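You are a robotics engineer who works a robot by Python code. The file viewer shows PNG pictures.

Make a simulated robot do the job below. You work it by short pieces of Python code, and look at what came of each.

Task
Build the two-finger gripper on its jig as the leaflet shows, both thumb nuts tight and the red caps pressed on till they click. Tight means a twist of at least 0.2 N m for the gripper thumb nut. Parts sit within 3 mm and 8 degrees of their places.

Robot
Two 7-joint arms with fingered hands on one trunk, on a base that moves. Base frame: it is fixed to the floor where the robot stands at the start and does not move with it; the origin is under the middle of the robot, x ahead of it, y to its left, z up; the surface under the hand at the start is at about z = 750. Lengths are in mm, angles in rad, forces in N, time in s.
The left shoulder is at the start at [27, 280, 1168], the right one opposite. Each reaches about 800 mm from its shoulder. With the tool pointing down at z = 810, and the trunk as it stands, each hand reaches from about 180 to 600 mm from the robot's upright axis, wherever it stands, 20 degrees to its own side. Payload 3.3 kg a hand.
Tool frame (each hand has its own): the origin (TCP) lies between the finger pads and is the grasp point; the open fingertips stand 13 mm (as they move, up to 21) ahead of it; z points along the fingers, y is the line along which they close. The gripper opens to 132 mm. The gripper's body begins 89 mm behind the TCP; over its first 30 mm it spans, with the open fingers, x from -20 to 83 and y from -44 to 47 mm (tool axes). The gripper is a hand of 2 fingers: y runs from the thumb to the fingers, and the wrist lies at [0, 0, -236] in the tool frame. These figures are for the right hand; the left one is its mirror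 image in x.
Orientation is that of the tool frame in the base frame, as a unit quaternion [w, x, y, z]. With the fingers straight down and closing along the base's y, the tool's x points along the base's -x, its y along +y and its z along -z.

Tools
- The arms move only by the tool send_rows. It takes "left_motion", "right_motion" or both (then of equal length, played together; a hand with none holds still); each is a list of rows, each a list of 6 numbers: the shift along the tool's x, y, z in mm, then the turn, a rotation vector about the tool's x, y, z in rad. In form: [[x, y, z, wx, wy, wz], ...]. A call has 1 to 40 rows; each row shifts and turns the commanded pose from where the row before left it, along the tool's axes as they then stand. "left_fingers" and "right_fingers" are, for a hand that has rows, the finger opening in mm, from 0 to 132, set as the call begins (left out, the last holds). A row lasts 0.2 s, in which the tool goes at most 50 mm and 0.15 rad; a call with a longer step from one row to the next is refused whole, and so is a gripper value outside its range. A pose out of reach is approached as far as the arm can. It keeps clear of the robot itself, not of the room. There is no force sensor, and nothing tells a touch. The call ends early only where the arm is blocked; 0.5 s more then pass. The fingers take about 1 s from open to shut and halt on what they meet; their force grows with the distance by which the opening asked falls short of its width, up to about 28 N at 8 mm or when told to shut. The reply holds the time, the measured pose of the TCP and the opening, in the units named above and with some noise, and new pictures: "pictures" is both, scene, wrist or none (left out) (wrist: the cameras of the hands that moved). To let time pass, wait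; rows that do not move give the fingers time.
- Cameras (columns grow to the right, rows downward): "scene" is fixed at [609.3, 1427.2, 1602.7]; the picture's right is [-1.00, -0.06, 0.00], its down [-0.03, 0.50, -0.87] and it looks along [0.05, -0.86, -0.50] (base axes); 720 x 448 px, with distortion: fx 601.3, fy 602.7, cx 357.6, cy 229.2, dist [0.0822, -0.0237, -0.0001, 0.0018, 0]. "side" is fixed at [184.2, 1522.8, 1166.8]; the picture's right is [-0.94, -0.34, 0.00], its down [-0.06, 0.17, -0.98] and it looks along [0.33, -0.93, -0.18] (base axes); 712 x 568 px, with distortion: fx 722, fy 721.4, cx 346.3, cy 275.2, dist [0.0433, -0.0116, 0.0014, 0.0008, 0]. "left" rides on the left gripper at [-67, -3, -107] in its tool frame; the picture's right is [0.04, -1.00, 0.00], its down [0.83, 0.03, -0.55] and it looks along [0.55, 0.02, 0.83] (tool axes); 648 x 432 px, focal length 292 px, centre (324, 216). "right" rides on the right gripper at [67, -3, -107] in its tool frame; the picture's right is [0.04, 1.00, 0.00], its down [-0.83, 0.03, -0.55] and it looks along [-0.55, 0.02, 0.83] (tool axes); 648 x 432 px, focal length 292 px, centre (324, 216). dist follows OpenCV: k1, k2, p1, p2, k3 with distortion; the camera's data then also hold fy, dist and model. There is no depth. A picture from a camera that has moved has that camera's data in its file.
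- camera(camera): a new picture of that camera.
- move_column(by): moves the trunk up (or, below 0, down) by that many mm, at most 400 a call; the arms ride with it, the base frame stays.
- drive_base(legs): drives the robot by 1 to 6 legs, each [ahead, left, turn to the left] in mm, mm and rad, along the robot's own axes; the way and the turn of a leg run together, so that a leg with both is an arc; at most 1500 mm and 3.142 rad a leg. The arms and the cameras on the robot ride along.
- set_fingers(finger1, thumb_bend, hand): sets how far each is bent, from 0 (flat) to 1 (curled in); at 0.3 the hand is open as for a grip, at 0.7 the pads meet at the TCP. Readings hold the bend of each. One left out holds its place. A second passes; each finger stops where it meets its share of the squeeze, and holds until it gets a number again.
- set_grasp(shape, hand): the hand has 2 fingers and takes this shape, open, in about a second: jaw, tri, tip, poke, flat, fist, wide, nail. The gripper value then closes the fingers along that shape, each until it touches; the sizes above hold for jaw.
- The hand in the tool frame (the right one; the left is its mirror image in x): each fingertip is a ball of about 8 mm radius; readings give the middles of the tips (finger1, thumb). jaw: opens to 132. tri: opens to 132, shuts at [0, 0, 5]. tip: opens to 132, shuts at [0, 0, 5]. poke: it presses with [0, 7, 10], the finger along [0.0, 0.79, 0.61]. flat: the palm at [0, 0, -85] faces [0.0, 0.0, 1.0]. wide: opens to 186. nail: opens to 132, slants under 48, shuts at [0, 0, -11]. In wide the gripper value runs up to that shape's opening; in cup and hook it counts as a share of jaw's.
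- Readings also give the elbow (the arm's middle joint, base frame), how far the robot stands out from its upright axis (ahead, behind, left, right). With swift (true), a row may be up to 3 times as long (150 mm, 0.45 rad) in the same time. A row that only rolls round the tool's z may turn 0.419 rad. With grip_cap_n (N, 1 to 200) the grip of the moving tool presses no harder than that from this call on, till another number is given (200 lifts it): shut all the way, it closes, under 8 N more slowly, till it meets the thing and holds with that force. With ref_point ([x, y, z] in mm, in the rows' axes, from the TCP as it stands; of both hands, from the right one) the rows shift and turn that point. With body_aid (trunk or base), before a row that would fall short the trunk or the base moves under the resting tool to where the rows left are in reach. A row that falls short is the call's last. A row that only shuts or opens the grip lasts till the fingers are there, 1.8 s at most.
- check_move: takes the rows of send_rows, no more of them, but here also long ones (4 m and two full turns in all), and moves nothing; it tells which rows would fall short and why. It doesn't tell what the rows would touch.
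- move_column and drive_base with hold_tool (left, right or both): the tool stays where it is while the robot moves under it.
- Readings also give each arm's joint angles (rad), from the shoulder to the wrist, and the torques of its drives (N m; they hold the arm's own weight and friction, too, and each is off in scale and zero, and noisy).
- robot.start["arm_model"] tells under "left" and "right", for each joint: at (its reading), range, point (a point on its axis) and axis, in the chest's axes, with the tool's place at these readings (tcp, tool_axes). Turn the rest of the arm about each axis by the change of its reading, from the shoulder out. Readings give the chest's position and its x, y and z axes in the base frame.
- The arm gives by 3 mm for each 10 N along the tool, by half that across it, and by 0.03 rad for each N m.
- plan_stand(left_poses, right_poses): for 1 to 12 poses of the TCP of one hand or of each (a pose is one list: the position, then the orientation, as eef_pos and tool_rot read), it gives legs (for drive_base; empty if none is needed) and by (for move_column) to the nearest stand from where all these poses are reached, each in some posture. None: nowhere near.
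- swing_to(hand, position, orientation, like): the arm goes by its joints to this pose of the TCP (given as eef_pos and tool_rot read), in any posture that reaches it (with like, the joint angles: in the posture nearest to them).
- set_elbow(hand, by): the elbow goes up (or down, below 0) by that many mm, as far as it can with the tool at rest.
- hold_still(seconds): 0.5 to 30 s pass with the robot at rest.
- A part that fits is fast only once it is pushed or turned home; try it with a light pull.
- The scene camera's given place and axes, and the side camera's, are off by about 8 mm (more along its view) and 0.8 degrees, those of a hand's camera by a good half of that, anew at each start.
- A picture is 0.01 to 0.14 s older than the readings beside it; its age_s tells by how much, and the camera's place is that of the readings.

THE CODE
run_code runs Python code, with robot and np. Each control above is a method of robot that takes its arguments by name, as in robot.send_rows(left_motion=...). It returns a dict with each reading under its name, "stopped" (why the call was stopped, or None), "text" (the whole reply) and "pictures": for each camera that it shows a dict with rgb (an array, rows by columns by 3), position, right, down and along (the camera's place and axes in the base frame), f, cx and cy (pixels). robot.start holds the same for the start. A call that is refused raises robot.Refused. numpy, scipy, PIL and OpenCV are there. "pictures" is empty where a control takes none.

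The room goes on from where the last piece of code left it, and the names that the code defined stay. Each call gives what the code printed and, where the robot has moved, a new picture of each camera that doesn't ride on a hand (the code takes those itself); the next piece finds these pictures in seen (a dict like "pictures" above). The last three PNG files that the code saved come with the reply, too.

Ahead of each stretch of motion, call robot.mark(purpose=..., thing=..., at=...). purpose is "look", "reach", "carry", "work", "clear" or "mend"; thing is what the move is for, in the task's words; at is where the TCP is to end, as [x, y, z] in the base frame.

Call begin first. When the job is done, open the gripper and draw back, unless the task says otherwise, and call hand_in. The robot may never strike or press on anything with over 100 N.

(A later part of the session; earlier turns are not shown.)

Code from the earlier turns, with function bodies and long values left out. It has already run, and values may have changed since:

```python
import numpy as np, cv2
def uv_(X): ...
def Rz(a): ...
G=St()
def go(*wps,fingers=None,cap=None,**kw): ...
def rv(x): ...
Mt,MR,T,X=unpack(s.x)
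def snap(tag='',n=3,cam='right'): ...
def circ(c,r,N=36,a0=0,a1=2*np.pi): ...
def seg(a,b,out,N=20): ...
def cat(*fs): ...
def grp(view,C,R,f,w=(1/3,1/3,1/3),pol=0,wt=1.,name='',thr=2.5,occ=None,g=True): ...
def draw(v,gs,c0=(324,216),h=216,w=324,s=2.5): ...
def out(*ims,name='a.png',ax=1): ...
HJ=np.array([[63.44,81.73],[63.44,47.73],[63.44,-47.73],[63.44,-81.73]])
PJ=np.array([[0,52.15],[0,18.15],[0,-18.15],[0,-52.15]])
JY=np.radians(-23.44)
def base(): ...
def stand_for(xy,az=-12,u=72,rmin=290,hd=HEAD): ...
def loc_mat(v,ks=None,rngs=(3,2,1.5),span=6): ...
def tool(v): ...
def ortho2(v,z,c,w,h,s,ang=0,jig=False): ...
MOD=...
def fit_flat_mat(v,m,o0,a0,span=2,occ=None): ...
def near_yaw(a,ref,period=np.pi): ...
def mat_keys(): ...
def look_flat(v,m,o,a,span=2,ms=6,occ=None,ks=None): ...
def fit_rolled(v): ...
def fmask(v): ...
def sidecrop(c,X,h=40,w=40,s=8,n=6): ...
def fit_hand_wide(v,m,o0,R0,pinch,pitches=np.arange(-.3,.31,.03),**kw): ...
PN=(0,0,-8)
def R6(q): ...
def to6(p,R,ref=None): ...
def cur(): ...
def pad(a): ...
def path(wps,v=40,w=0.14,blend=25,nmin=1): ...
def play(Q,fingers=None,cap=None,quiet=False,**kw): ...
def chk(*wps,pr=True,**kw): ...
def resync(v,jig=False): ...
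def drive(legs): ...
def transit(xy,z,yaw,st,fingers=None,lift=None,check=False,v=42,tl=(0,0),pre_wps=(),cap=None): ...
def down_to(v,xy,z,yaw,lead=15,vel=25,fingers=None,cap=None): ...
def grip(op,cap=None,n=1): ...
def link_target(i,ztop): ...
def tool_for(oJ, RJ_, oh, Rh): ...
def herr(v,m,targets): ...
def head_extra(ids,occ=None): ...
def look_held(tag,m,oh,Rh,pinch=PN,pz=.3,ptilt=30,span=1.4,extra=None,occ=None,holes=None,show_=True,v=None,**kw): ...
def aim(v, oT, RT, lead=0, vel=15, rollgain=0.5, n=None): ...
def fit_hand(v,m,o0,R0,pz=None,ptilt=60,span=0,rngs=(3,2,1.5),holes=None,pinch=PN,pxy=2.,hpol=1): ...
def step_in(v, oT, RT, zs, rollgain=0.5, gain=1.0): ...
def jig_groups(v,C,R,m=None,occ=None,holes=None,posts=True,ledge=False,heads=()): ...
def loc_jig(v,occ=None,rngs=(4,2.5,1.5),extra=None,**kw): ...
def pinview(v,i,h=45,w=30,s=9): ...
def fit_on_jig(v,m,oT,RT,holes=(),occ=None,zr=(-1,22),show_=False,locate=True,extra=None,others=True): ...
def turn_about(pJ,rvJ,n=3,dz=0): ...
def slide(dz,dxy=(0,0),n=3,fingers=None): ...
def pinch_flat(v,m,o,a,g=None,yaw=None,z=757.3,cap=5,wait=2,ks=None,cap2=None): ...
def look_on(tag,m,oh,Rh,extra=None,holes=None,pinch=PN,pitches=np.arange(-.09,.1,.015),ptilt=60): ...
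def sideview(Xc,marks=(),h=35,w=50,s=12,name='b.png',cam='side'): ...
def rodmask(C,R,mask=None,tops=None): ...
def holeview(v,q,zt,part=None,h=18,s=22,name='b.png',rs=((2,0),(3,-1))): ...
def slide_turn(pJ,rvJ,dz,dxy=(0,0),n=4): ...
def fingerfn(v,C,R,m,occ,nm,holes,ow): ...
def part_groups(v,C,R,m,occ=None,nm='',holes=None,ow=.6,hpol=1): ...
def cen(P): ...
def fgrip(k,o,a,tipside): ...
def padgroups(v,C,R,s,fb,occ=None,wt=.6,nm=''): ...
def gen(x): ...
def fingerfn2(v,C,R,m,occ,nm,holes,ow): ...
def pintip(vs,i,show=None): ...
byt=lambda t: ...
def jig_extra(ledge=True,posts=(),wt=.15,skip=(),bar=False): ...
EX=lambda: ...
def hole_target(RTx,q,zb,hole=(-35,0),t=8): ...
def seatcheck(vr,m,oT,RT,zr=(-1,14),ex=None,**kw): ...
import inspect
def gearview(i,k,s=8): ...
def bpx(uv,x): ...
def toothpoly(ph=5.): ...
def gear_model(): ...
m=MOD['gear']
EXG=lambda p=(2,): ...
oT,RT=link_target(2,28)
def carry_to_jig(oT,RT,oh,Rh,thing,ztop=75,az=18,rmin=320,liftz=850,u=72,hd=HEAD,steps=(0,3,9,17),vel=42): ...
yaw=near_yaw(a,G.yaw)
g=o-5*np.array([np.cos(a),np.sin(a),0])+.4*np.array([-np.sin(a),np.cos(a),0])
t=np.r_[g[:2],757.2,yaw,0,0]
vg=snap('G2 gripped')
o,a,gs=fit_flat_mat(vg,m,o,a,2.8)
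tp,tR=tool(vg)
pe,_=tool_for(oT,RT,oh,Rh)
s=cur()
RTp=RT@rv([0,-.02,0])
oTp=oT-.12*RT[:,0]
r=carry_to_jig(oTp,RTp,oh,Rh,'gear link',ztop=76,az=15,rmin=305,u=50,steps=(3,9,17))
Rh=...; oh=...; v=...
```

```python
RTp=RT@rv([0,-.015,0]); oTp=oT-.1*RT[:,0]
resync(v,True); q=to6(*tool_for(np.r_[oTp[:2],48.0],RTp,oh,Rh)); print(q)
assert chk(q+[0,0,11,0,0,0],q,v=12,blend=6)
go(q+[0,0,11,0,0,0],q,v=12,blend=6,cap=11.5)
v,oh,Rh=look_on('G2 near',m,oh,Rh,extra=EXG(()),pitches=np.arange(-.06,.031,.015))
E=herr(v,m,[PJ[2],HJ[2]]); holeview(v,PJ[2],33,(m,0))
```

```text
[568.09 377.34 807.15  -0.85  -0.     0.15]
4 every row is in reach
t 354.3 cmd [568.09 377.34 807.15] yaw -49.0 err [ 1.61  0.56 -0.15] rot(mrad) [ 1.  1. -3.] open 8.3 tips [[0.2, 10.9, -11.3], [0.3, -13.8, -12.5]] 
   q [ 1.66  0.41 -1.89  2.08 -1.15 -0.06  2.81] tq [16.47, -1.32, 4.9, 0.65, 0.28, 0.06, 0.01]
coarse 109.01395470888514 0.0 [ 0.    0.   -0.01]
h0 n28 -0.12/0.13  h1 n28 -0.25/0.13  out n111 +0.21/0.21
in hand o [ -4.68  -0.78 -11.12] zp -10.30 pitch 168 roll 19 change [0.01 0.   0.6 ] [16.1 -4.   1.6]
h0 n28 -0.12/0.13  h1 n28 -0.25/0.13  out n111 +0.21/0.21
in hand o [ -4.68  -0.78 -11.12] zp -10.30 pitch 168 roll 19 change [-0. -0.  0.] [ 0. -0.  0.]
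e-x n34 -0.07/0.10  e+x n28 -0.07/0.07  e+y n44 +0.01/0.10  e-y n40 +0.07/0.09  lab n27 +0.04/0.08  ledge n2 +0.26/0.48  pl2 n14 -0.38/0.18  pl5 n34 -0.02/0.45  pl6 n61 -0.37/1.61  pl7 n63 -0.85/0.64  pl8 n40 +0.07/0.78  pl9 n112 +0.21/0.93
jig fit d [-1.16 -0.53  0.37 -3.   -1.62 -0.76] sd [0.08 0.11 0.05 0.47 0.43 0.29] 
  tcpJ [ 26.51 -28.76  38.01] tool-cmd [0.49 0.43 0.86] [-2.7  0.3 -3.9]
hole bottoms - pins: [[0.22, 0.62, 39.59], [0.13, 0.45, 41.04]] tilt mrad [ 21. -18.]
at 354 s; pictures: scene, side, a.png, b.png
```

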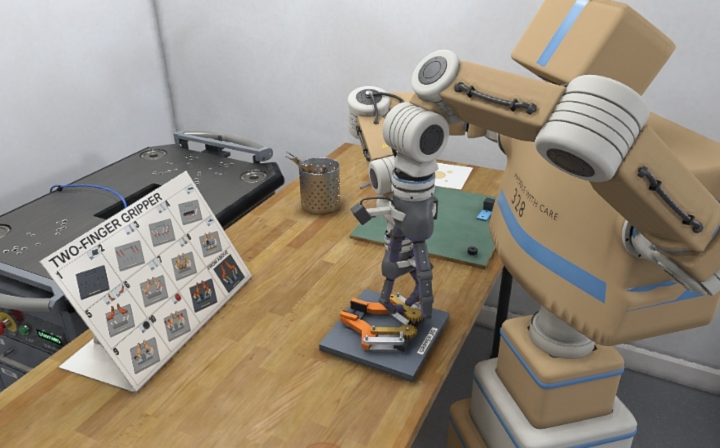

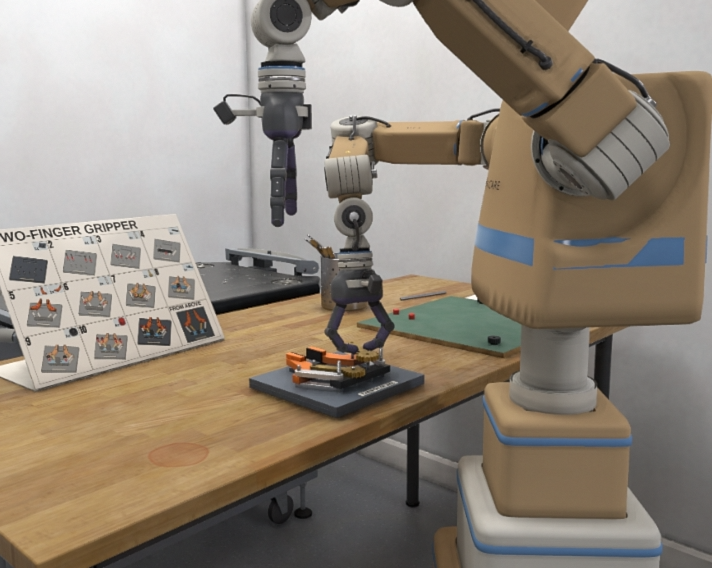

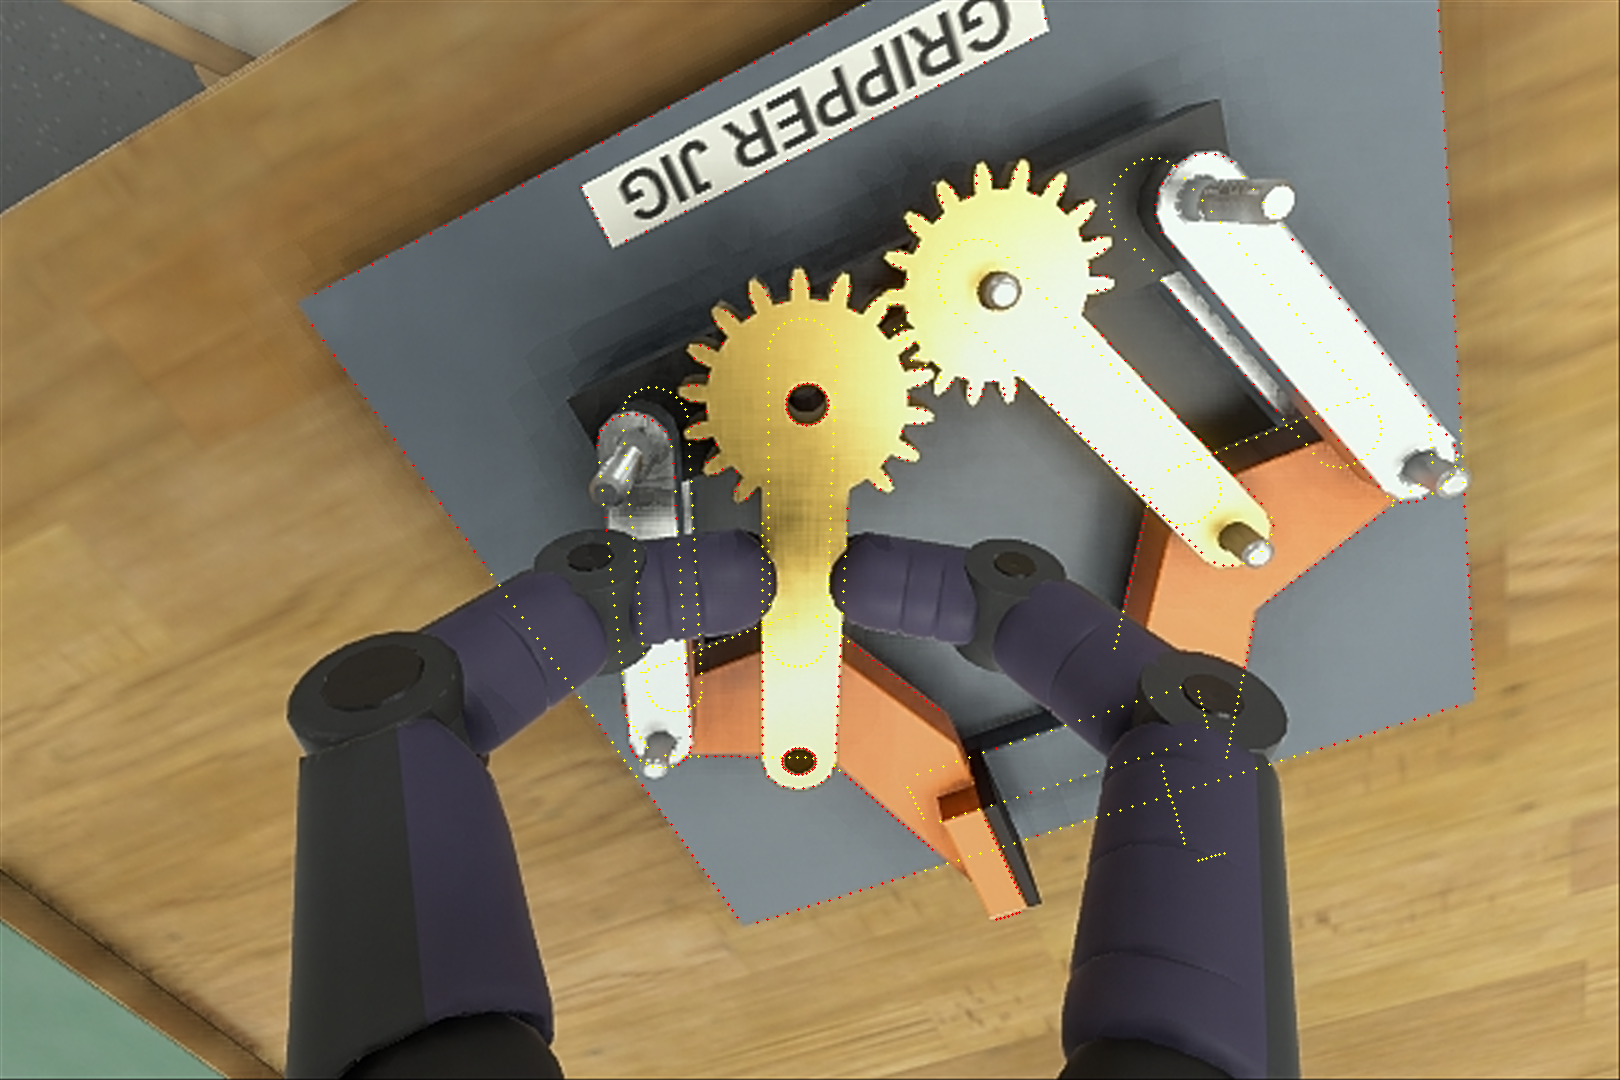

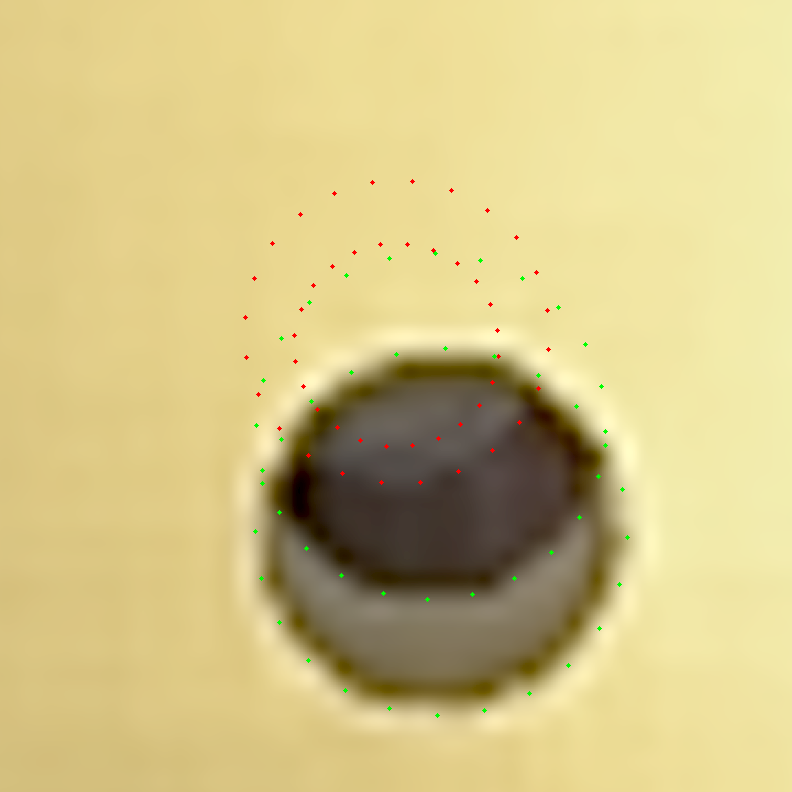

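```python
resync(v,True); s=cur(); d=Rz(JY)@np.r_[-.9*E[:,:2].mean(0),0]
play([s+np.r_[d[:2],z_,0,0,0] for z_ in (-1.5,-4,-5.3)],cap=10)
G.zp=(-10.2,.8)
v,oh,Rh=look_held('G2 near2',m,oh,Rh,extra=EXG(()),show_=False,holes=[1])
E=herr(v,m,[PJ[2],HJ[2]]); holeview(v,PJ[2],33,(m,0))
```

```text
t 355.4 cmd [568.25 377.38 802.71] yaw -49.2 err [ 0.75  1.02 -3.11] rot(mrad) [4. 1. 1.] open 8.1 tips [[0.2, 10.9, -11.3], [0.3, -13.8, -12.5]] 
   q [ 1.64  0.41 -1.89  2.08 -1.14 -0.07  2.79] tq [15.72, -1.11, 4.92, 0.95, 0.4, 0.0, 0.04]
h1 n28 -0.16/0.10  out n111 +0.16/0.17
in hand o [ -4.68  -0.88 -11.01] zp -10.17 pitch 174 roll 10 change [-0.02 -0.08  0.13] [-9.3 -5.7 -2.6]
e-x n33 -0.05/0.12  e+x n29 -0.09/0.05  e+y n42 +0.02/0.09  e-y n39 +0.09/0.16  lab n27 +0.07/0.07  ledge n3 -0.13/0.36  pl2 n13 -0.38/0.14  pl3 n1 -0.80/0.00  pl5 n33 -0.11/0.40  pl6 n63 -0.15/1.17  pl7 n62 -0.78/0.94  pl8 n37 +0.08/0.74  pl9 n116 +0.24/0.98
jig fit d [-0.95 -0.73  1.24 -2.94 -1.93 -0.02] sd [0.07 0.1  0.05 0.44 0.4  0.28] 
  tcpJ [ 26.18 -28.98  31.4 ] tool-cmd [-0.06  0.3  -1.31] [-0.4 -0.1  1. ]
hole bottoms - pins: [[-0.12, 0.3, 32.66], [-0.16, 0.26, 34.54]] tilt mrad [27. -9.]
at 355 s; pictures: scene, side, b.png
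```

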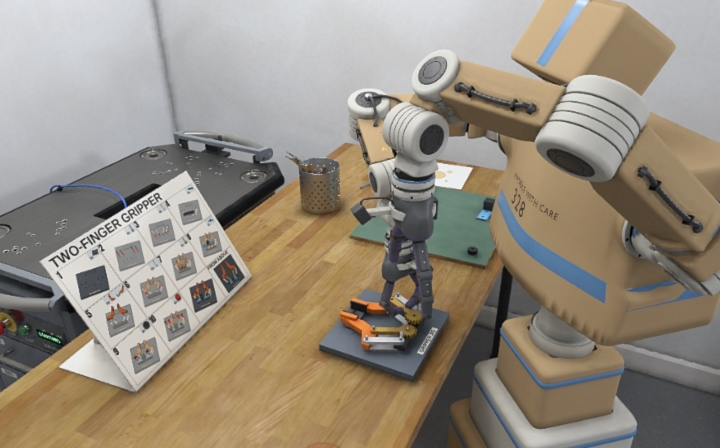

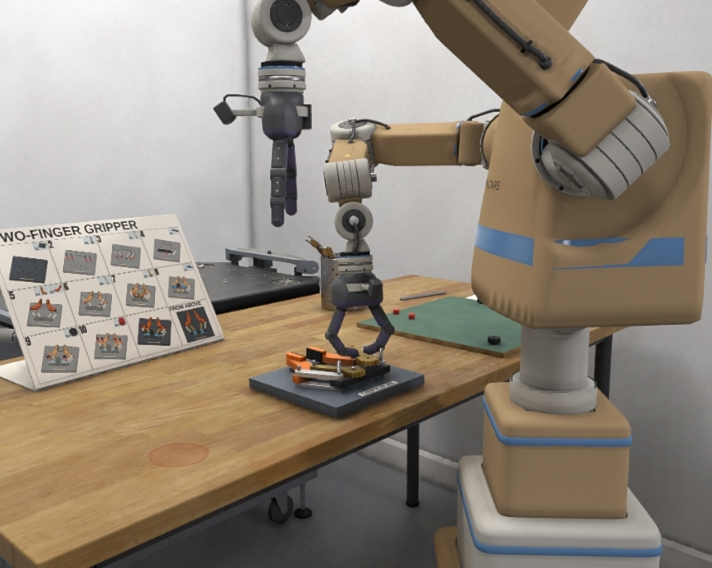

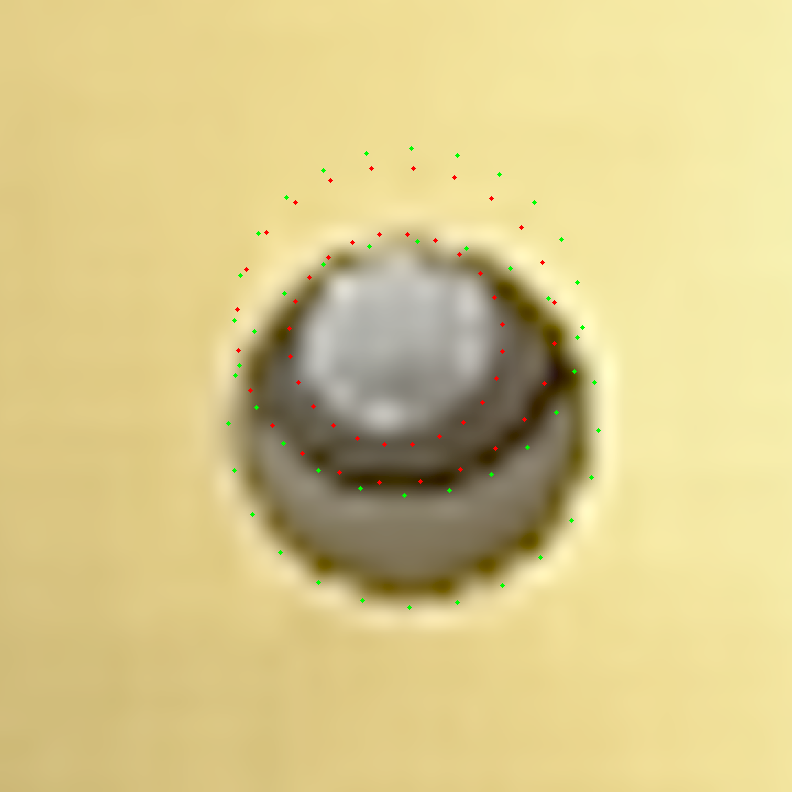

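```python
resync(v,True); slide(-7.3,(0.1,-.25),n=4)
v,oh,Rh=look_on('G2 on',m,oh,Rh,extra=EXG(()),holes=[],pitches=np.arange(-.06,.16,.015))
E=herr(v,m,[PJ[2],HJ[2]])
```

```text
t 356.7 cmd [568.18 377.42 794.1 ] yaw -49.2 err [0.92 0.78 1.  ] rot(mrad) [ 3. -1.  3.] open 0.0 tips [[0.2, 6.9, -11.6], [-0.3, -7.7, -11.3]] 
   q [ 1.63  0.41 -1.9   2.06 -1.13 -0.09  2.78] tq [14.84, -0.72, 3.47, 0.35, 0.34, -0.52, 0.06]
coarse 58.13101774564688 -0.015 [ 1.4  -0.7  -0.01]
out n98 -0.06/0.39
in hand o [-4.57 -1.14 -6.7 ] zp -5.89 pitch 175 roll -2 change [-1.28  0.46  4.31] [-11.2  14.3  -6.4]
out n98 -0.06/0.39
in hand o [-4.58 -1.14 -6.68] zp -5.87 pitch 175 roll -3 change [-0.01 -0.    0.02] [-0.3 -0.2 -0.1]
e-x n32 -0.04/0.06  e+x n31 -0.08/0.05  e+y n43 +0.03/0.08  e-y n39 +0.12/0.13  lab n26 +0.07/0.10  ledge n1 -0.02/0.00  pl2 n14 -0.43/0.16  pl5 n36 -0.06/0.49  pl6 n63 -0.33/0.42  pl7 n61 -0.92/0.61  pl8 n38 +0.42/0.81  pl9 n119 +0.28/0.85
jig fit d [-0.51 -0.74 -0.49 -3.07 -0.96 -2.13] sd [0.06 0.09 0.04 0.41 0.37 0.27] 
  tcpJ [ 26.77 -29.08  24.62] tool-cmd [ 0.52 -0.05  0.52] [-0.4 -0.1 -0.6]
hole bottoms - pins: [[-0.3, 0.26, 21.57], [-0.23, 0.47, 23.54]] tilt mrad [28.  3.]
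at 357 s; pictures: scene, side, a.png
```

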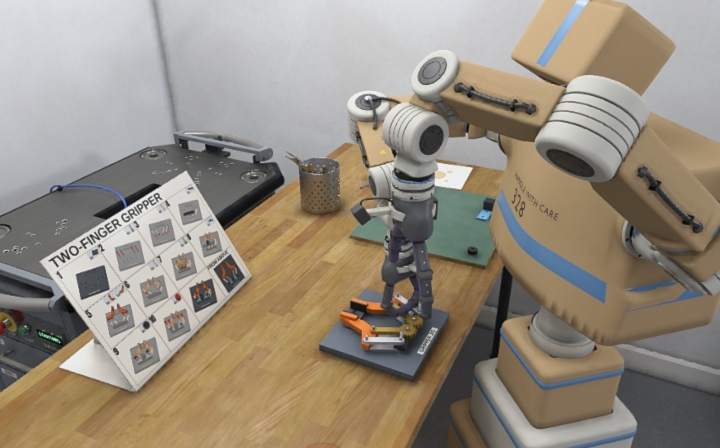

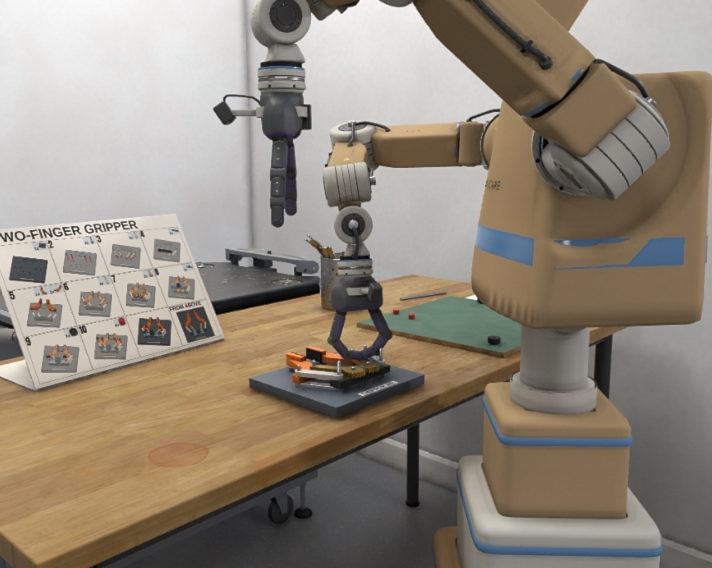

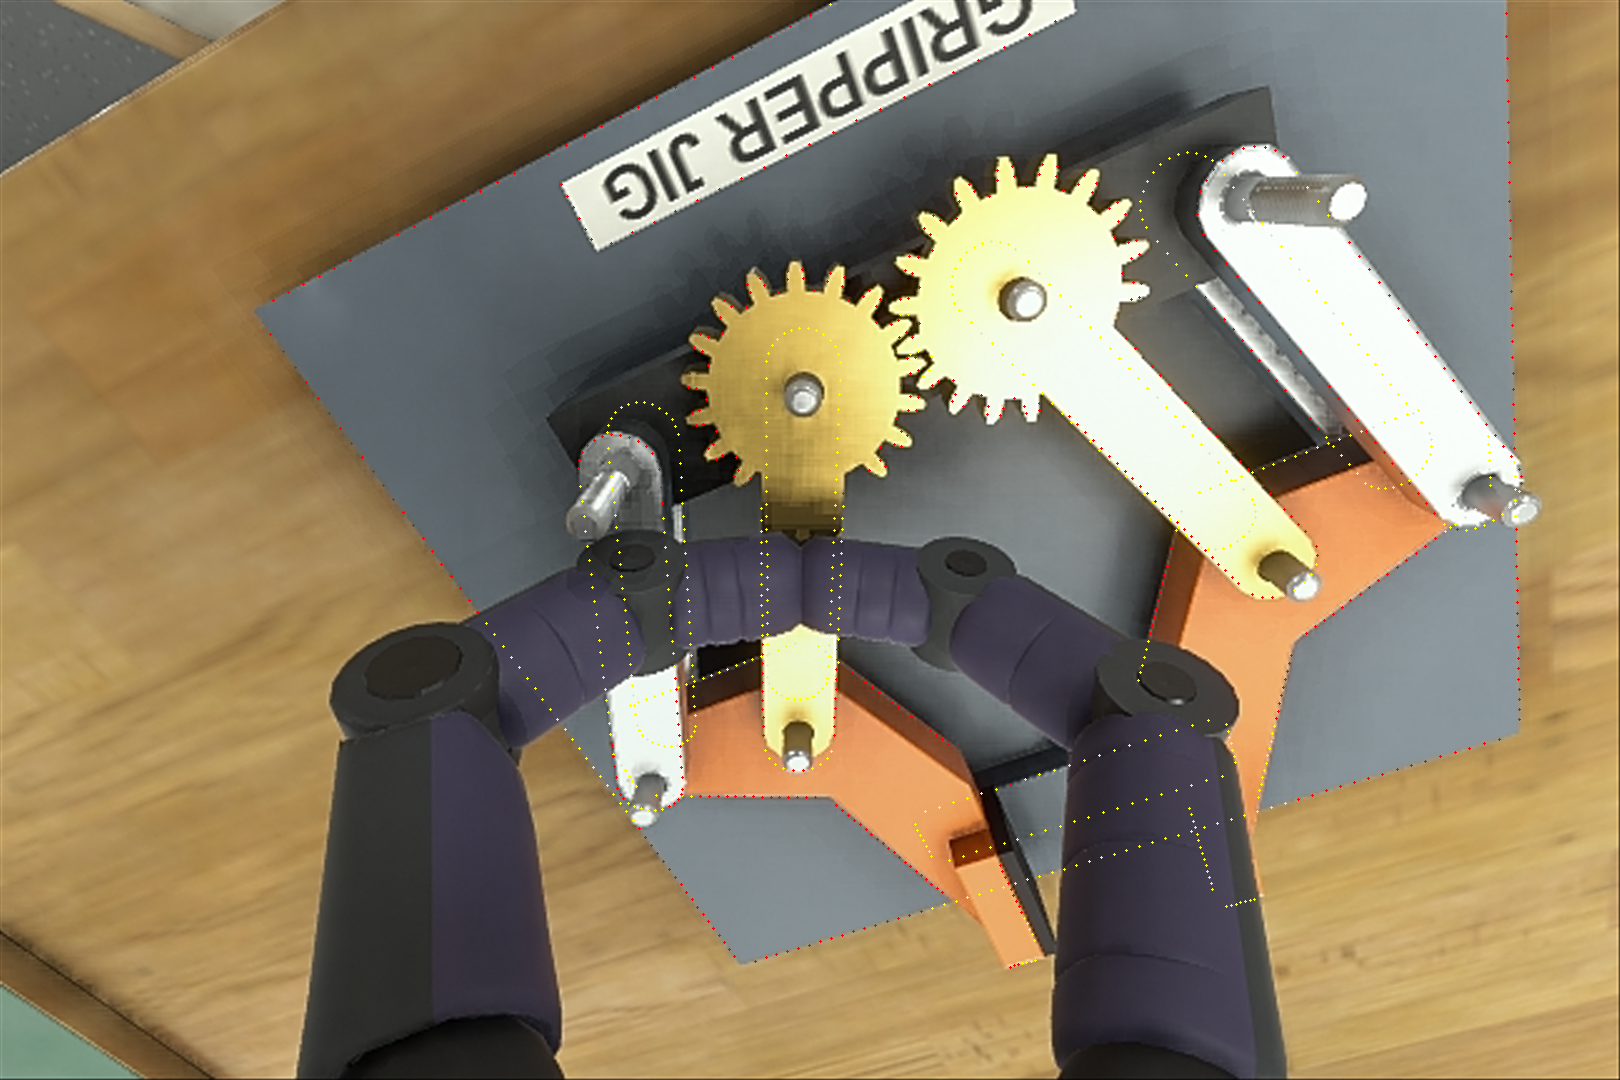

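```python
vr=v; res=seatcheck(vr,m,oT,RT,ex=EXG(()))
G.placed.append((m,oT,RT)); resync(vr,True)
A,B=np.array(X['V1']),np.array(X['V4']); print([X['V%d'%i] for i in (1,2,3,4)]); cV=(A+B)/2; aV=np.arctan2(*(B-A)[[1,0]]); print(cV,np.degrees(aV))
ims=[]
for i in (127,130,132):
    ims.append(ortho2(G.views[i],cV[2],cV[:2],75,22,8,aV))
for i in (127,130): ims.append(ortho2(G.views[i],797,cV[:2],75,22,8,aV))
out(*ims,ax=0,name='b.png')
```

```text
e-x n32 -0.04/0.06  e+x n31 -0.08/0.05  e+y n43 +0.03/0.09  e-y n39 +0.12/0.13  lab n26 +0.07/0.10  ledge n1 -0.02/0.00  pl2 n14 -0.43/0.16  pl5 n36 -0.06/0.49  pl6 n63 -0.33/0.42  pl7 n61 -0.92/0.62  pl8 n38 +0.42/0.80  pl9 n121 +0.29/0.82
jig fit d [-0.51 -0.74 -0.49 -3.08 -0.95 -2.13] sd [0.06 0.09 0.04 0.41 0.37 0.27] 
  tcpJ [ 26.77 -29.08  24.62] tool-cmd [ 0.52 -0.05  0.52] [-0.4 -0.1 -0.6]
out n100 +0.20/0.21
on jig: dz -0.03 pitch 1 roll 2 mrad; holes dz [np.float64(-0.01), np.float64(-0.05)] sd [0.21 0.4  0.77]
[array([ 334.85, -120.12,  768.18]), array([ 320.  , -150.62,  768.18]), array([ 304.26, -183.39,  768.18]), array([ 289.16, -213.98,  768.18])]
[ 312.   -167.05  768.18] -115.95760194285036
at 357 s; pictures: a.png, b.png
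```

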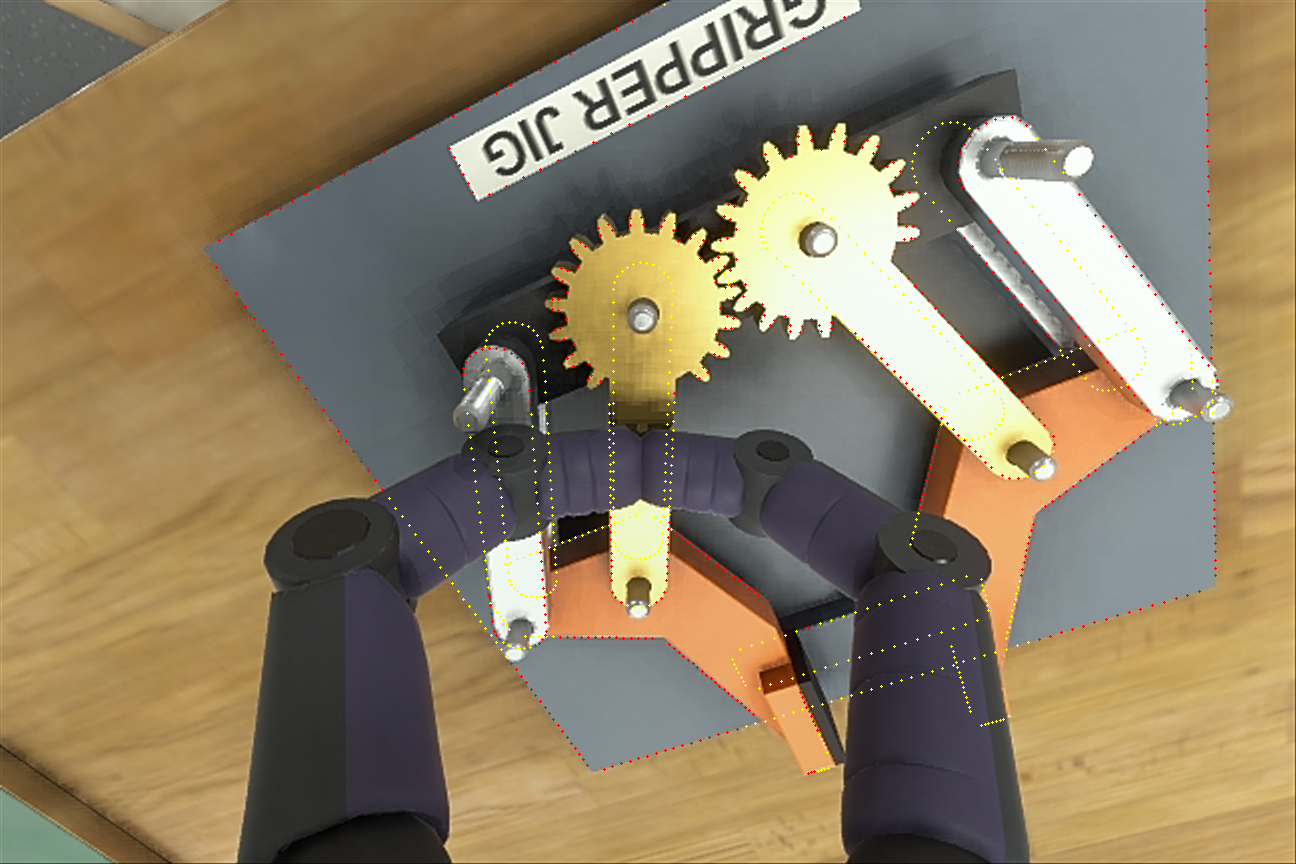

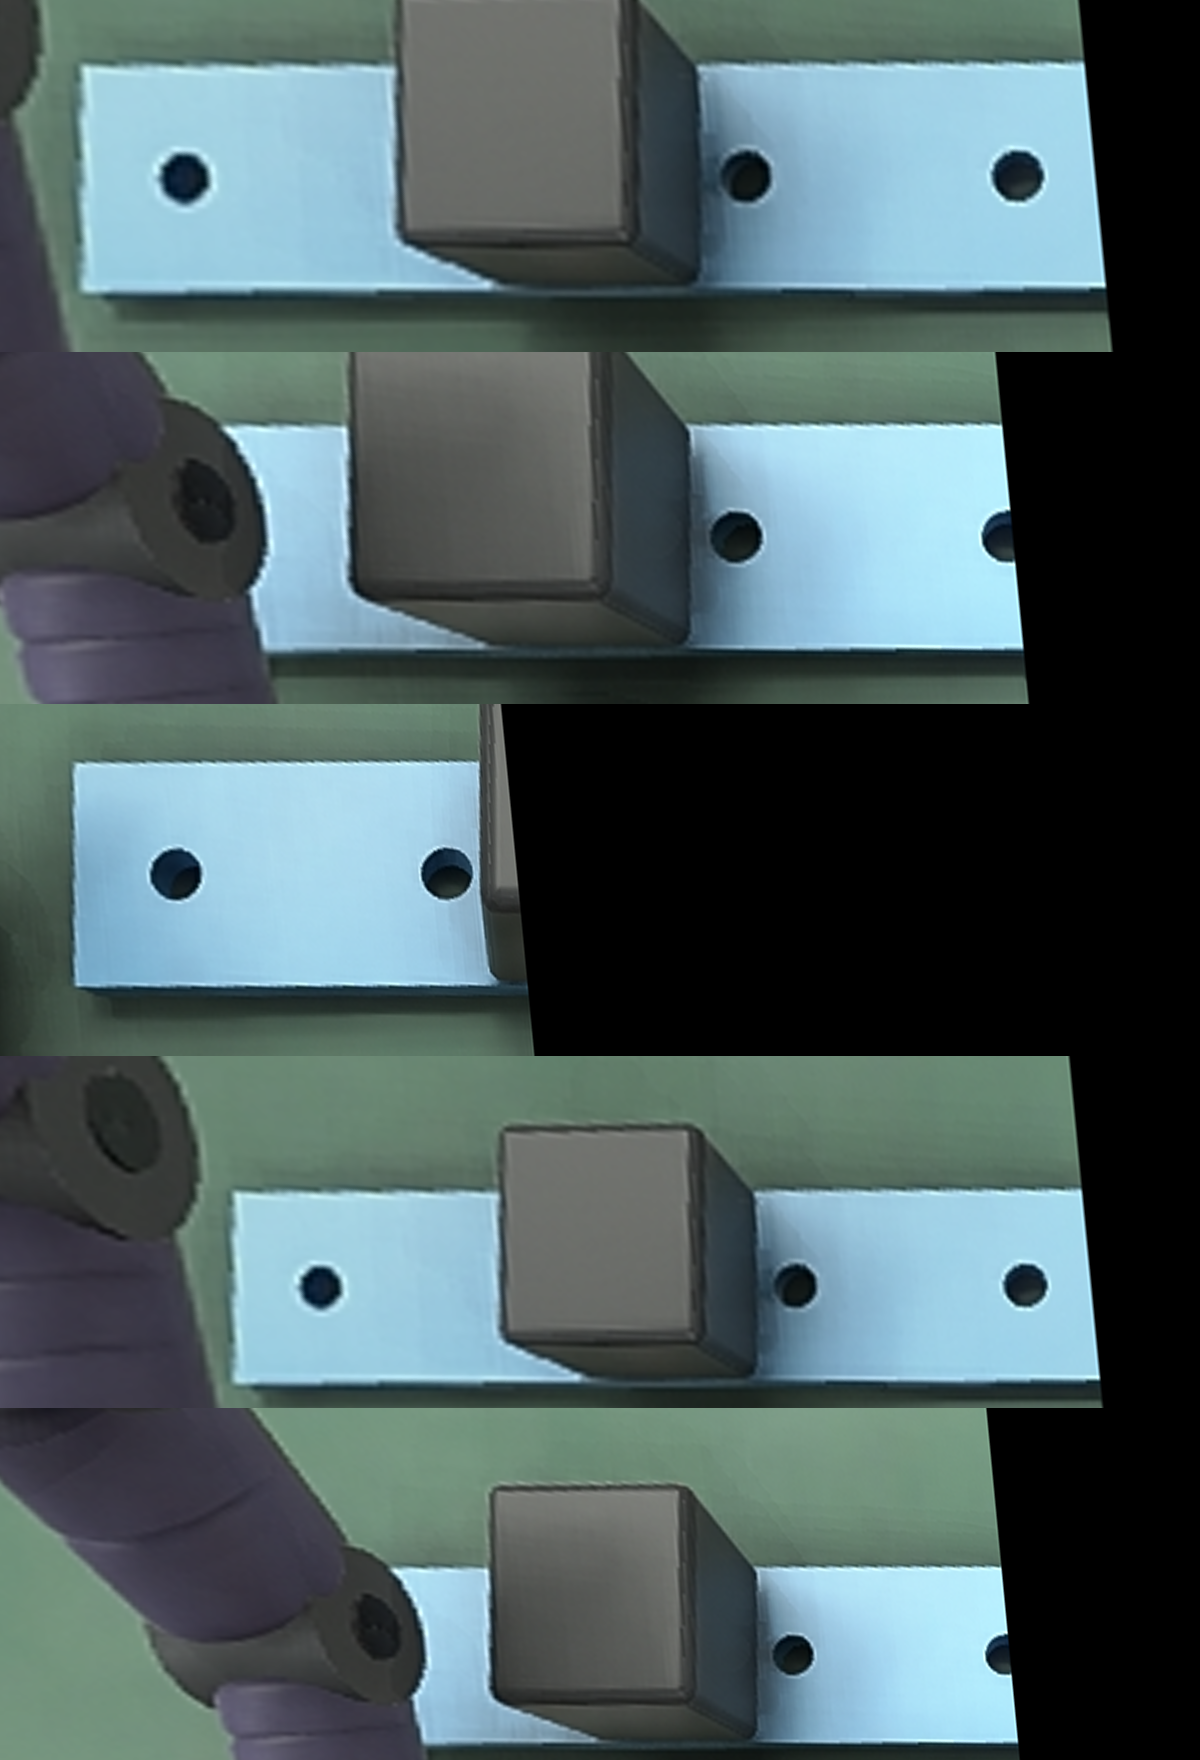

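```python
def raybox(C,P,lo,hi):
    d=P-C; d=np.where(np.abs(d)<1e-9,1e-9,d); t0=(np.array(lo)-C)/d; t1=(np.array(hi)-C)/d
    tn=np.minimum(t0,t1).max(1); tf=np.maximum(t0,t1).min(1); return (tn<tf)&(tn<1)&(tf>0)
def cover_fn(v,C,R,m,occ,nm,holes,ow):
    gs=[]; wB=(0,.4,.6)
    def add(f,pol,wt,name,w=wB,thr=3):
        g_=grp(v,C,R,f,w,pol,wt,nm+name,occ=occ,thr=thr); g_['front']=g_['front']&~raybox(C,f[0],(-13.6,-14.4,-.5),(13.6,14.4,30)); gs.append(g_)
    for i in (range(4) if holes is None else holes): add(circ((*m['holes'][i],0),3.25,28),1,1.,'h%d'%i)
    for s_ in (1,-1):
        add(cat(seg((-63,14*s_,0),(-15,14*s_,0),(0,s_,0),20),seg((15,14*s_,0),(63,14*s_,0),(0,s_,0),20)),-1,ow,'side%+d'%s_)
        add(seg((64.6*s_,-12.5,0),(64.6*s_,12.5,0),(s_,0,0),14),-1,ow*.7,'end%+d'%s_)
    return gs
rect=lambda a,b:np.array([(-a,-b),(a,-b),(a,b),(-a,b)],float)
MOD['cover']=dict(t=6.8,holes=[(-52.15,0),(-18.15,0),(18.15,0),(52.15,0)],poly=rect(64.6,14),blocks=[(rect(12.5,13.5),0,29)],fn=cover_fn)
m=MOD['cover']; a=aV+np.pi
for i in (127,130,132): o_,a_,gs=fit_flat_mat(G.views[i],m,cV,a,2.1); print(o_,np.degrees(a_))
o=cV.copy()
for u,hd in ((-8,.1),(15,.1),(30,.15)):
    st,r_,az_=stand_for(o,az=-10,rmin=295,u=u,hd=hd); print(u,st,r_,az_,uv_(st[:2]))
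print(base(),uv_(base()[:2]), uv_(np.array([-26,-12.5])))
```

```text
h0 n28 -0.07/0.09  h1 n25 -0.09/0.11  h3 n28 -0.14/0.19  side+1 n39 -0.01/0.19  end+1 n14 +0.17/0.20  side-1 n33 +0.07/0.21
[ 311.9  -167.05  768.18] 64.22097904135195
h0 n12 +0.07/0.03  h1 n24 -0.05/0.17  side+1 n26 -0.08/0.18  side-1 n19 +0.04/0.15
[ 311.53 -165.5   768.18] 64.13499028963005
h2 n25 -0.01/0.16  h3 n28 -0.12/0.29  side+1 n20 -0.16/0.23  end+1 n14 +0.46/0.18  side-1 n20 -0.10/0.17
[ 313.24 -166.56  768.18] 64.20189740981345
-8 [-12.92  -9.77   0.1 ] 295 17.98063397086417 [ -8.   -14.08]
15 [  0.55 -36.63   0.1 ] 295 23.820557485871483 [ 15.   -33.43]
30 [  4.01 -66.53   0.15] 295 27.143489089503532 [ 30.   -59.52]
[244.5  419.6    0.31] [ 58.59 482.09] [-18.94 -21.76]
at 357 s; pictures: none, as the robot has not moved
```

```python
a=np.radians(64.2); yaw=a; o=np.array([312.,-167.05,768.18])
s=cur(); st,r_,az_=stand_for(o,az=-10,rmin=295,u=-8,hd=.1)
robot.mark(purpose='reach',thing='cover',at=[o[0],o[1],775])
r=transit(o,850,yaw,st,lift=855,pre_wps=[s+[0,0,32,0,0,0]],fingers=40)
if r: v=snap('above cover'); o,a=look_flat(v,m,o,a)
```

```text
base [-10.9   -8.1    0.11] None
t 364.7 cmd [ 315.73 -161.8   850.  ] yaw 64.8 err [-1.63 -1.3   0.4 ] rot(mrad) [ 8. -2. -5.] open 39.2 tips [[-0.3, 28.3, -11.7], [0.0, -28.3, -11.2]] 
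   q [ 1.89  0.43 -1.99  2.2  -1.18  0.04  0.7 ] tq [15.47, -0.82, 4.07, -0.33, -0.01, -0.04, 0.0]
V1 n24 -0.11/0.09  V4 n24 -0.07/0.08
mat fit d [ 0.07 -0.89  0.26 -0.25  0.06 -3.75] sd [0.73 0.63 0.49 3.45 3.83 0.73] 
  tool-cmd [-0.85 -2.14  0.71] [ 6.5 -1.6 -8.5]
h0 n28 -0.08/0.10  h1 n26 -0.05/0.09  h3 n28 -0.13/0.13  side+1 n34 +0.01/0.22  end+1 n14 +0.45/0.22  side-1 n34 +0.14/0.21  end-1 n14 +0.84/0.30
part [ 311.99 -167.09  768.18] ang 64.08 in tool [ 4.64  1.13 82.5 ] dyaw -0.26 tcp [ 314.88 -163.94  850.71]
at 365 s; pictures: scene, side, a.png
```

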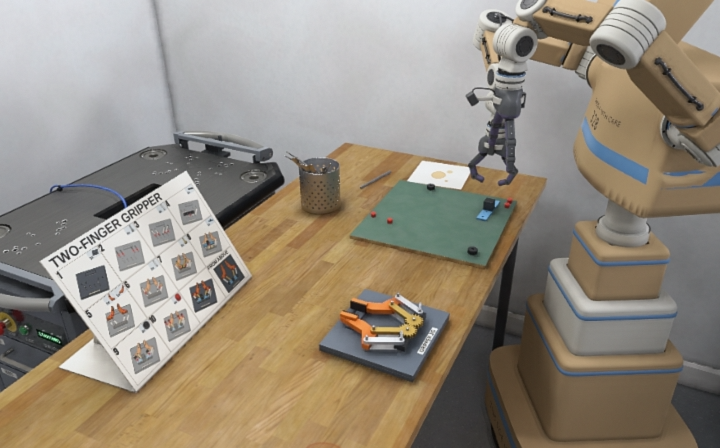

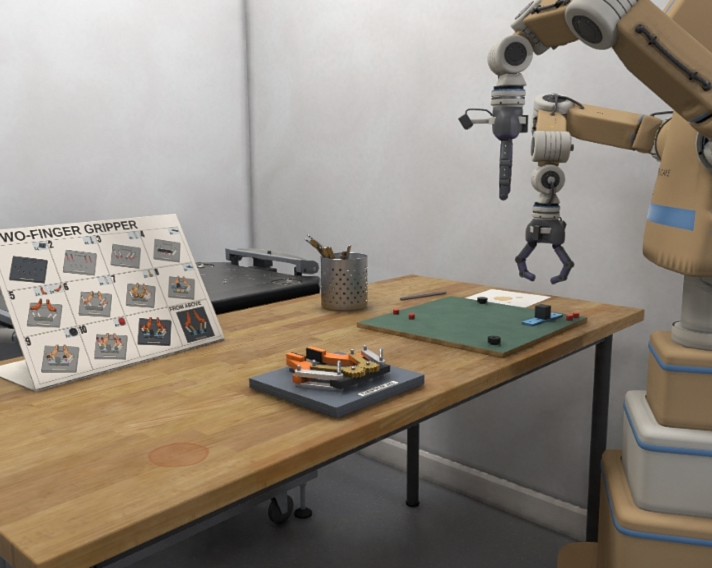

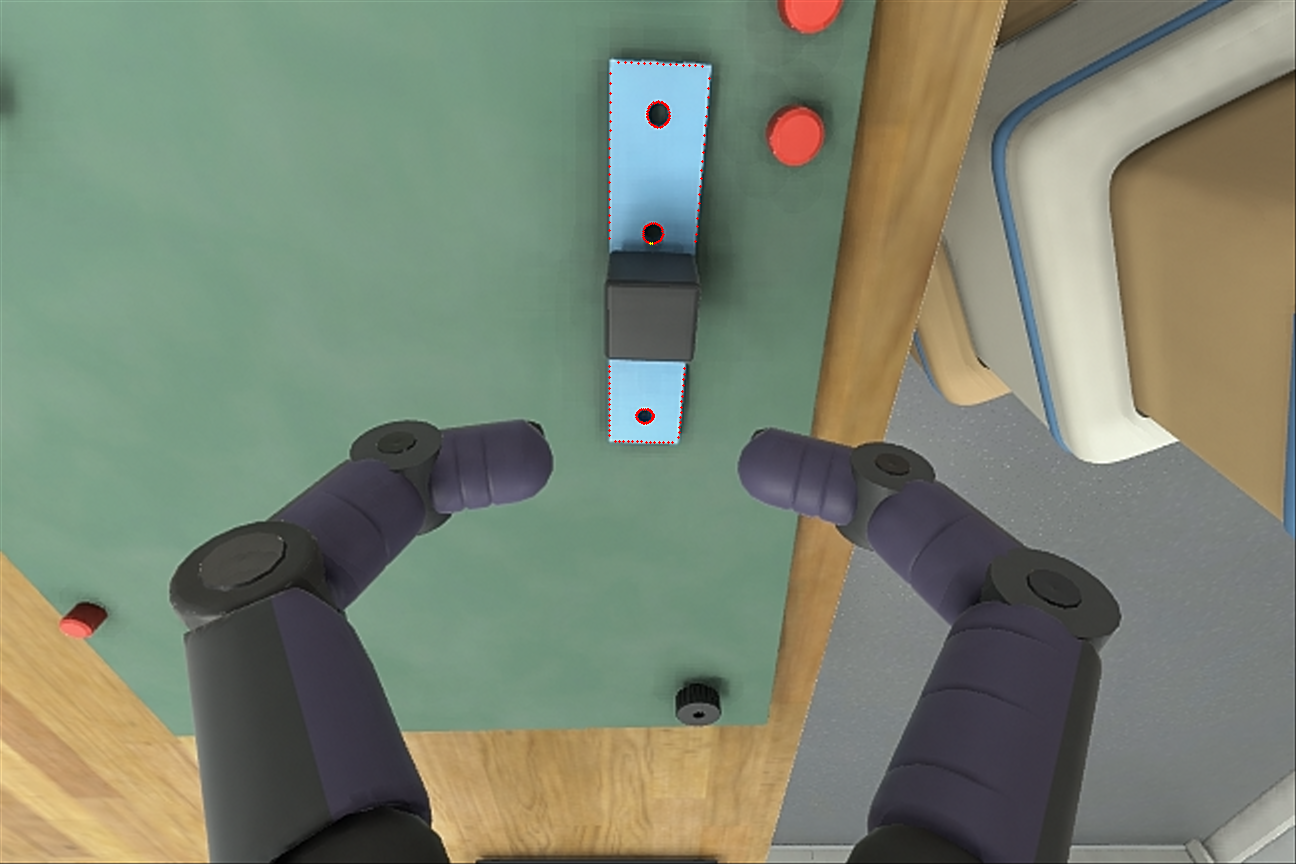

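```python
src=inspect.getsource(cover_fn).replace('64.6','65.0'); exec(src); m['fn']=cover_fn; m['poly']=rect(65,14)
yaw=near_yaw(a,G.yaw); g=o+.5*np.array([-np.sin(a),np.cos(a),0])
down_to(v,g,784,yaw,lead=20)
v=snap('cover low'); o,a=look_flat(v,m,o,a,ms=3)
```

```text
t 366.0 cmd [ 311.54 -166.88  784.  ] yaw 64.1 err [ 2.36 -0.52 -2.4 ] rot(mrad) [-2.  3. -3.] open 39.2 tips [[-0.3, 28.3, -11.7], [0.0, -28.3, -11.2]] 
   q [ 1.71  0.4  -2.08  2.08 -1.12 -0.14  0.62] tq [15.48, -1.44, 3.71, 1.22, -0.1, -0.15, 0.05]
V1 n24 -0.10/0.07  V4 n24 -0.04/0.12
mat fit d [-0.71  0.17  0.6   0.33 -0.11 -1.11] sd [0.47 0.35 0.46 3.24 3.79 0.55] 
  tool-cmd [ 1.52 -0.16 -1.46] [-2.6  3.  -3.1]
h0 n28 -0.05/0.10  h1 n28 -0.05/0.13  h3 n28 -0.10/0.14  side+1 n28 +0.06/0.19  end+1 n14 -0.02/0.16  side-1 n29 +0.05/0.19  end-1 n14 -0.14/0.17
part [ 311.98 -167.08  768.18] ang 64.05 in tool [ 0.45  0.92 14.36] dyaw 0.15 tcp [ 313.05 -167.04  782.54]
at 366 s; pictures: scene, side, a.png
```

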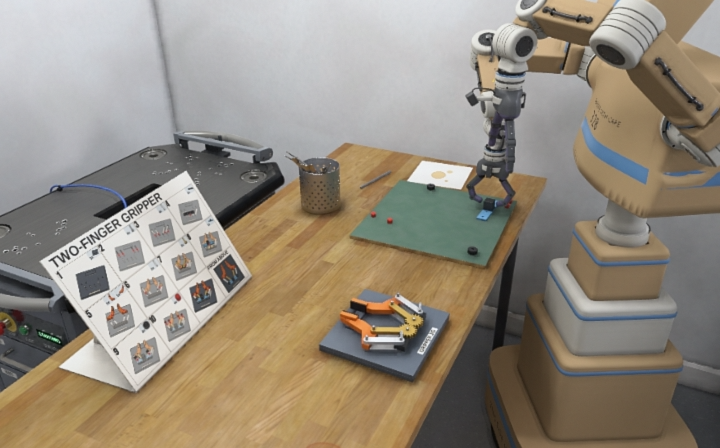

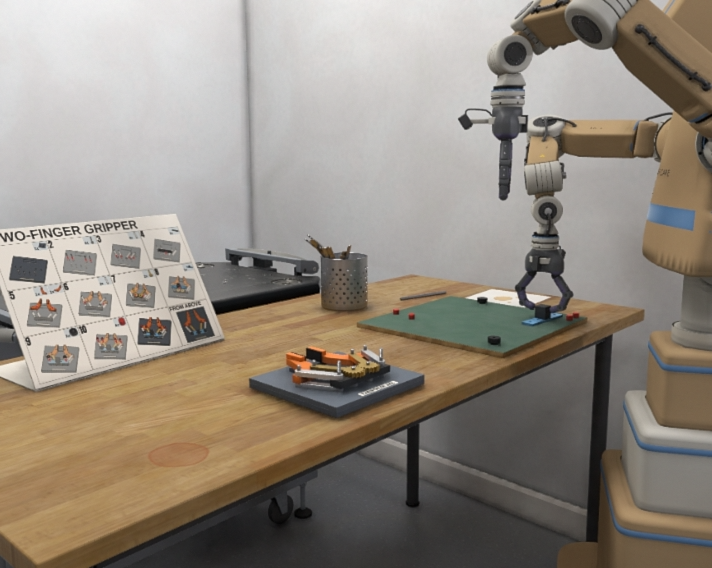

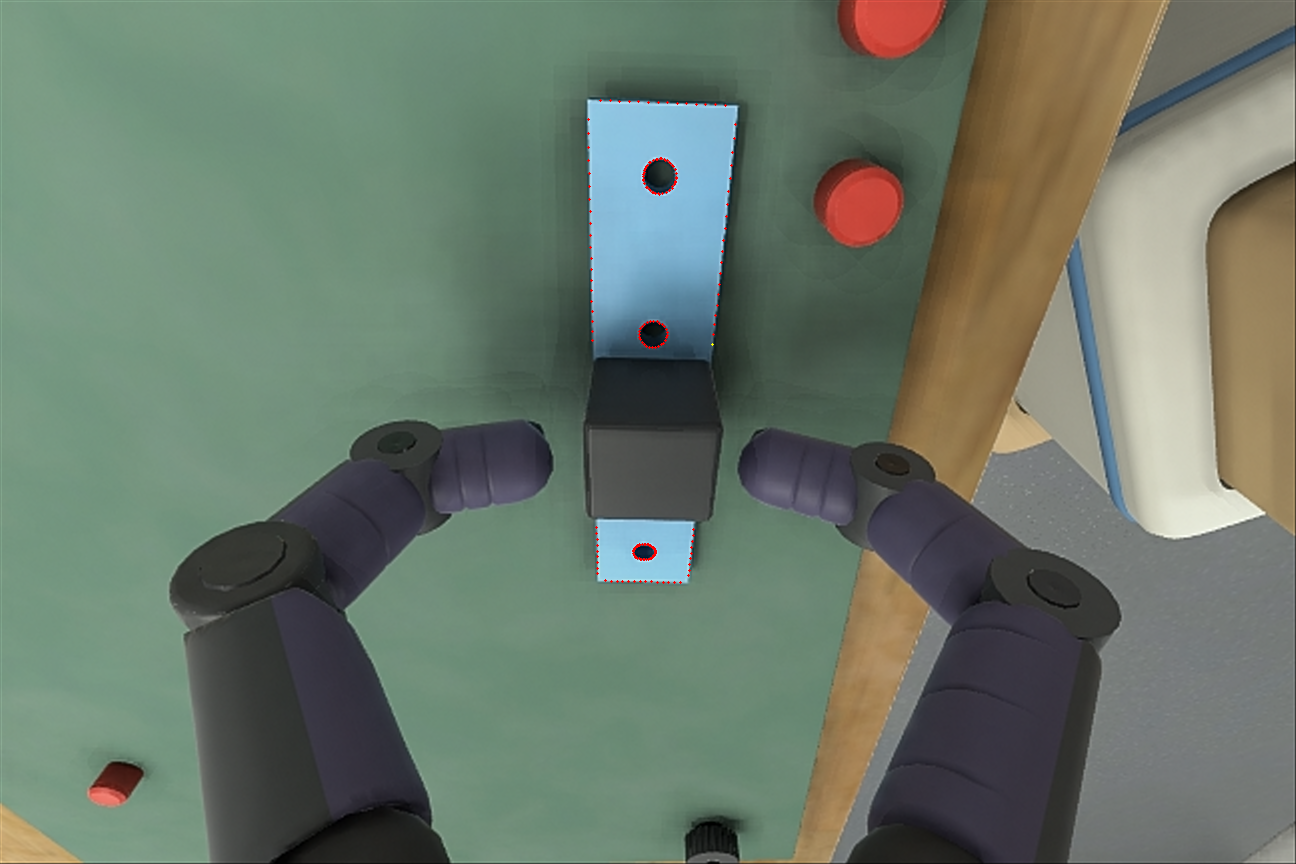

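```python
yaw=near_yaw(a,G.yaw); g=o+.4*np.array([-np.sin(a),np.cos(a),0])
resync(v); s=cur(); t=np.r_[g[:2],774,yaw,0,0]
play([np.r_[t[:2],s[2]+(t[2]-s[2])*k,t[3:]] for k in (.3,.75,1)],quiet=True)
grip(0,6); grip(0,14,3)
vg=snap('cover gripped'); loc_mat(vg,['V1','V4'],span=2); o,a,gs=fit_flat_mat(vg,m,o,a,1.4); tp,tR=tool(vg); oh,Rh=tR.T@(o-tp),tR.T@Rz(a); print(tp,oh,Rh); out(draw(vg,gs,s=2))
G.gone.add('V')
```

```text
t 368.5 cmd [ 311.62 -166.9   774.  ] yaw 64.0 err [-0.82  1.8   0.  ] rot(mrad) [ 6. -6.  8.] open 24.3 tips [[0.3, 17.7, -10.6], [0.5, -21.1, -12.2]] 
   q [ 1.68  0.4  -2.08  2.08 -1.11 -0.17  0.6 ] tq [15.6, -1.22, 3.86, 1.42, 0.0, -0.1, 0.0]
t 369.2 cmd [ 311.62 -166.9   774.  ] yaw 64.0 err [-0.92  1.9   0.1 ] rot(mrad) [ 6. -6.  8.] open 21.8 tips [[0.3, 17.7, -10.6], [-0.1, -21.4, -11.8]] 
   q [ 1.68  0.4  -2.08  2.08 -1.11 -0.17  0.6 ] tq [16.29, -1.13, 4.22, 1.59, 0.02, -0.02, 0.04]
V1 n24 -0.10/0.06  V4 n24 -0.02/0.05
mat fit d [-0.55 -0.49  0.56 -0.45  0.04 -4.54] sd [0.43 0.31 0.45 3.16 3.77 0.54] 
  tool-cmd [-0.87  0.97  1.1 ] [ 5.2 -4.9  3.1]
h0 n28 -0.03/0.09  h1 n28 -0.01/0.08  h3 n28 -0.12/0.09  side+1 n27 +0.13/0.22  end+1 n14 -0.02/0.18  side-1 n28 +0.13/0.22  end-1 n14 -0.03/0.20
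[ 310.75 -165.93  775.1 ] [ 0.54 -1.6   6.92] [[-1.   -0.   -0.01]
 [-0.    1.   -0.  ]
 [ 0.01 -0.   -1.  ]]
at 369 s; pictures: scene, side, a.png
```

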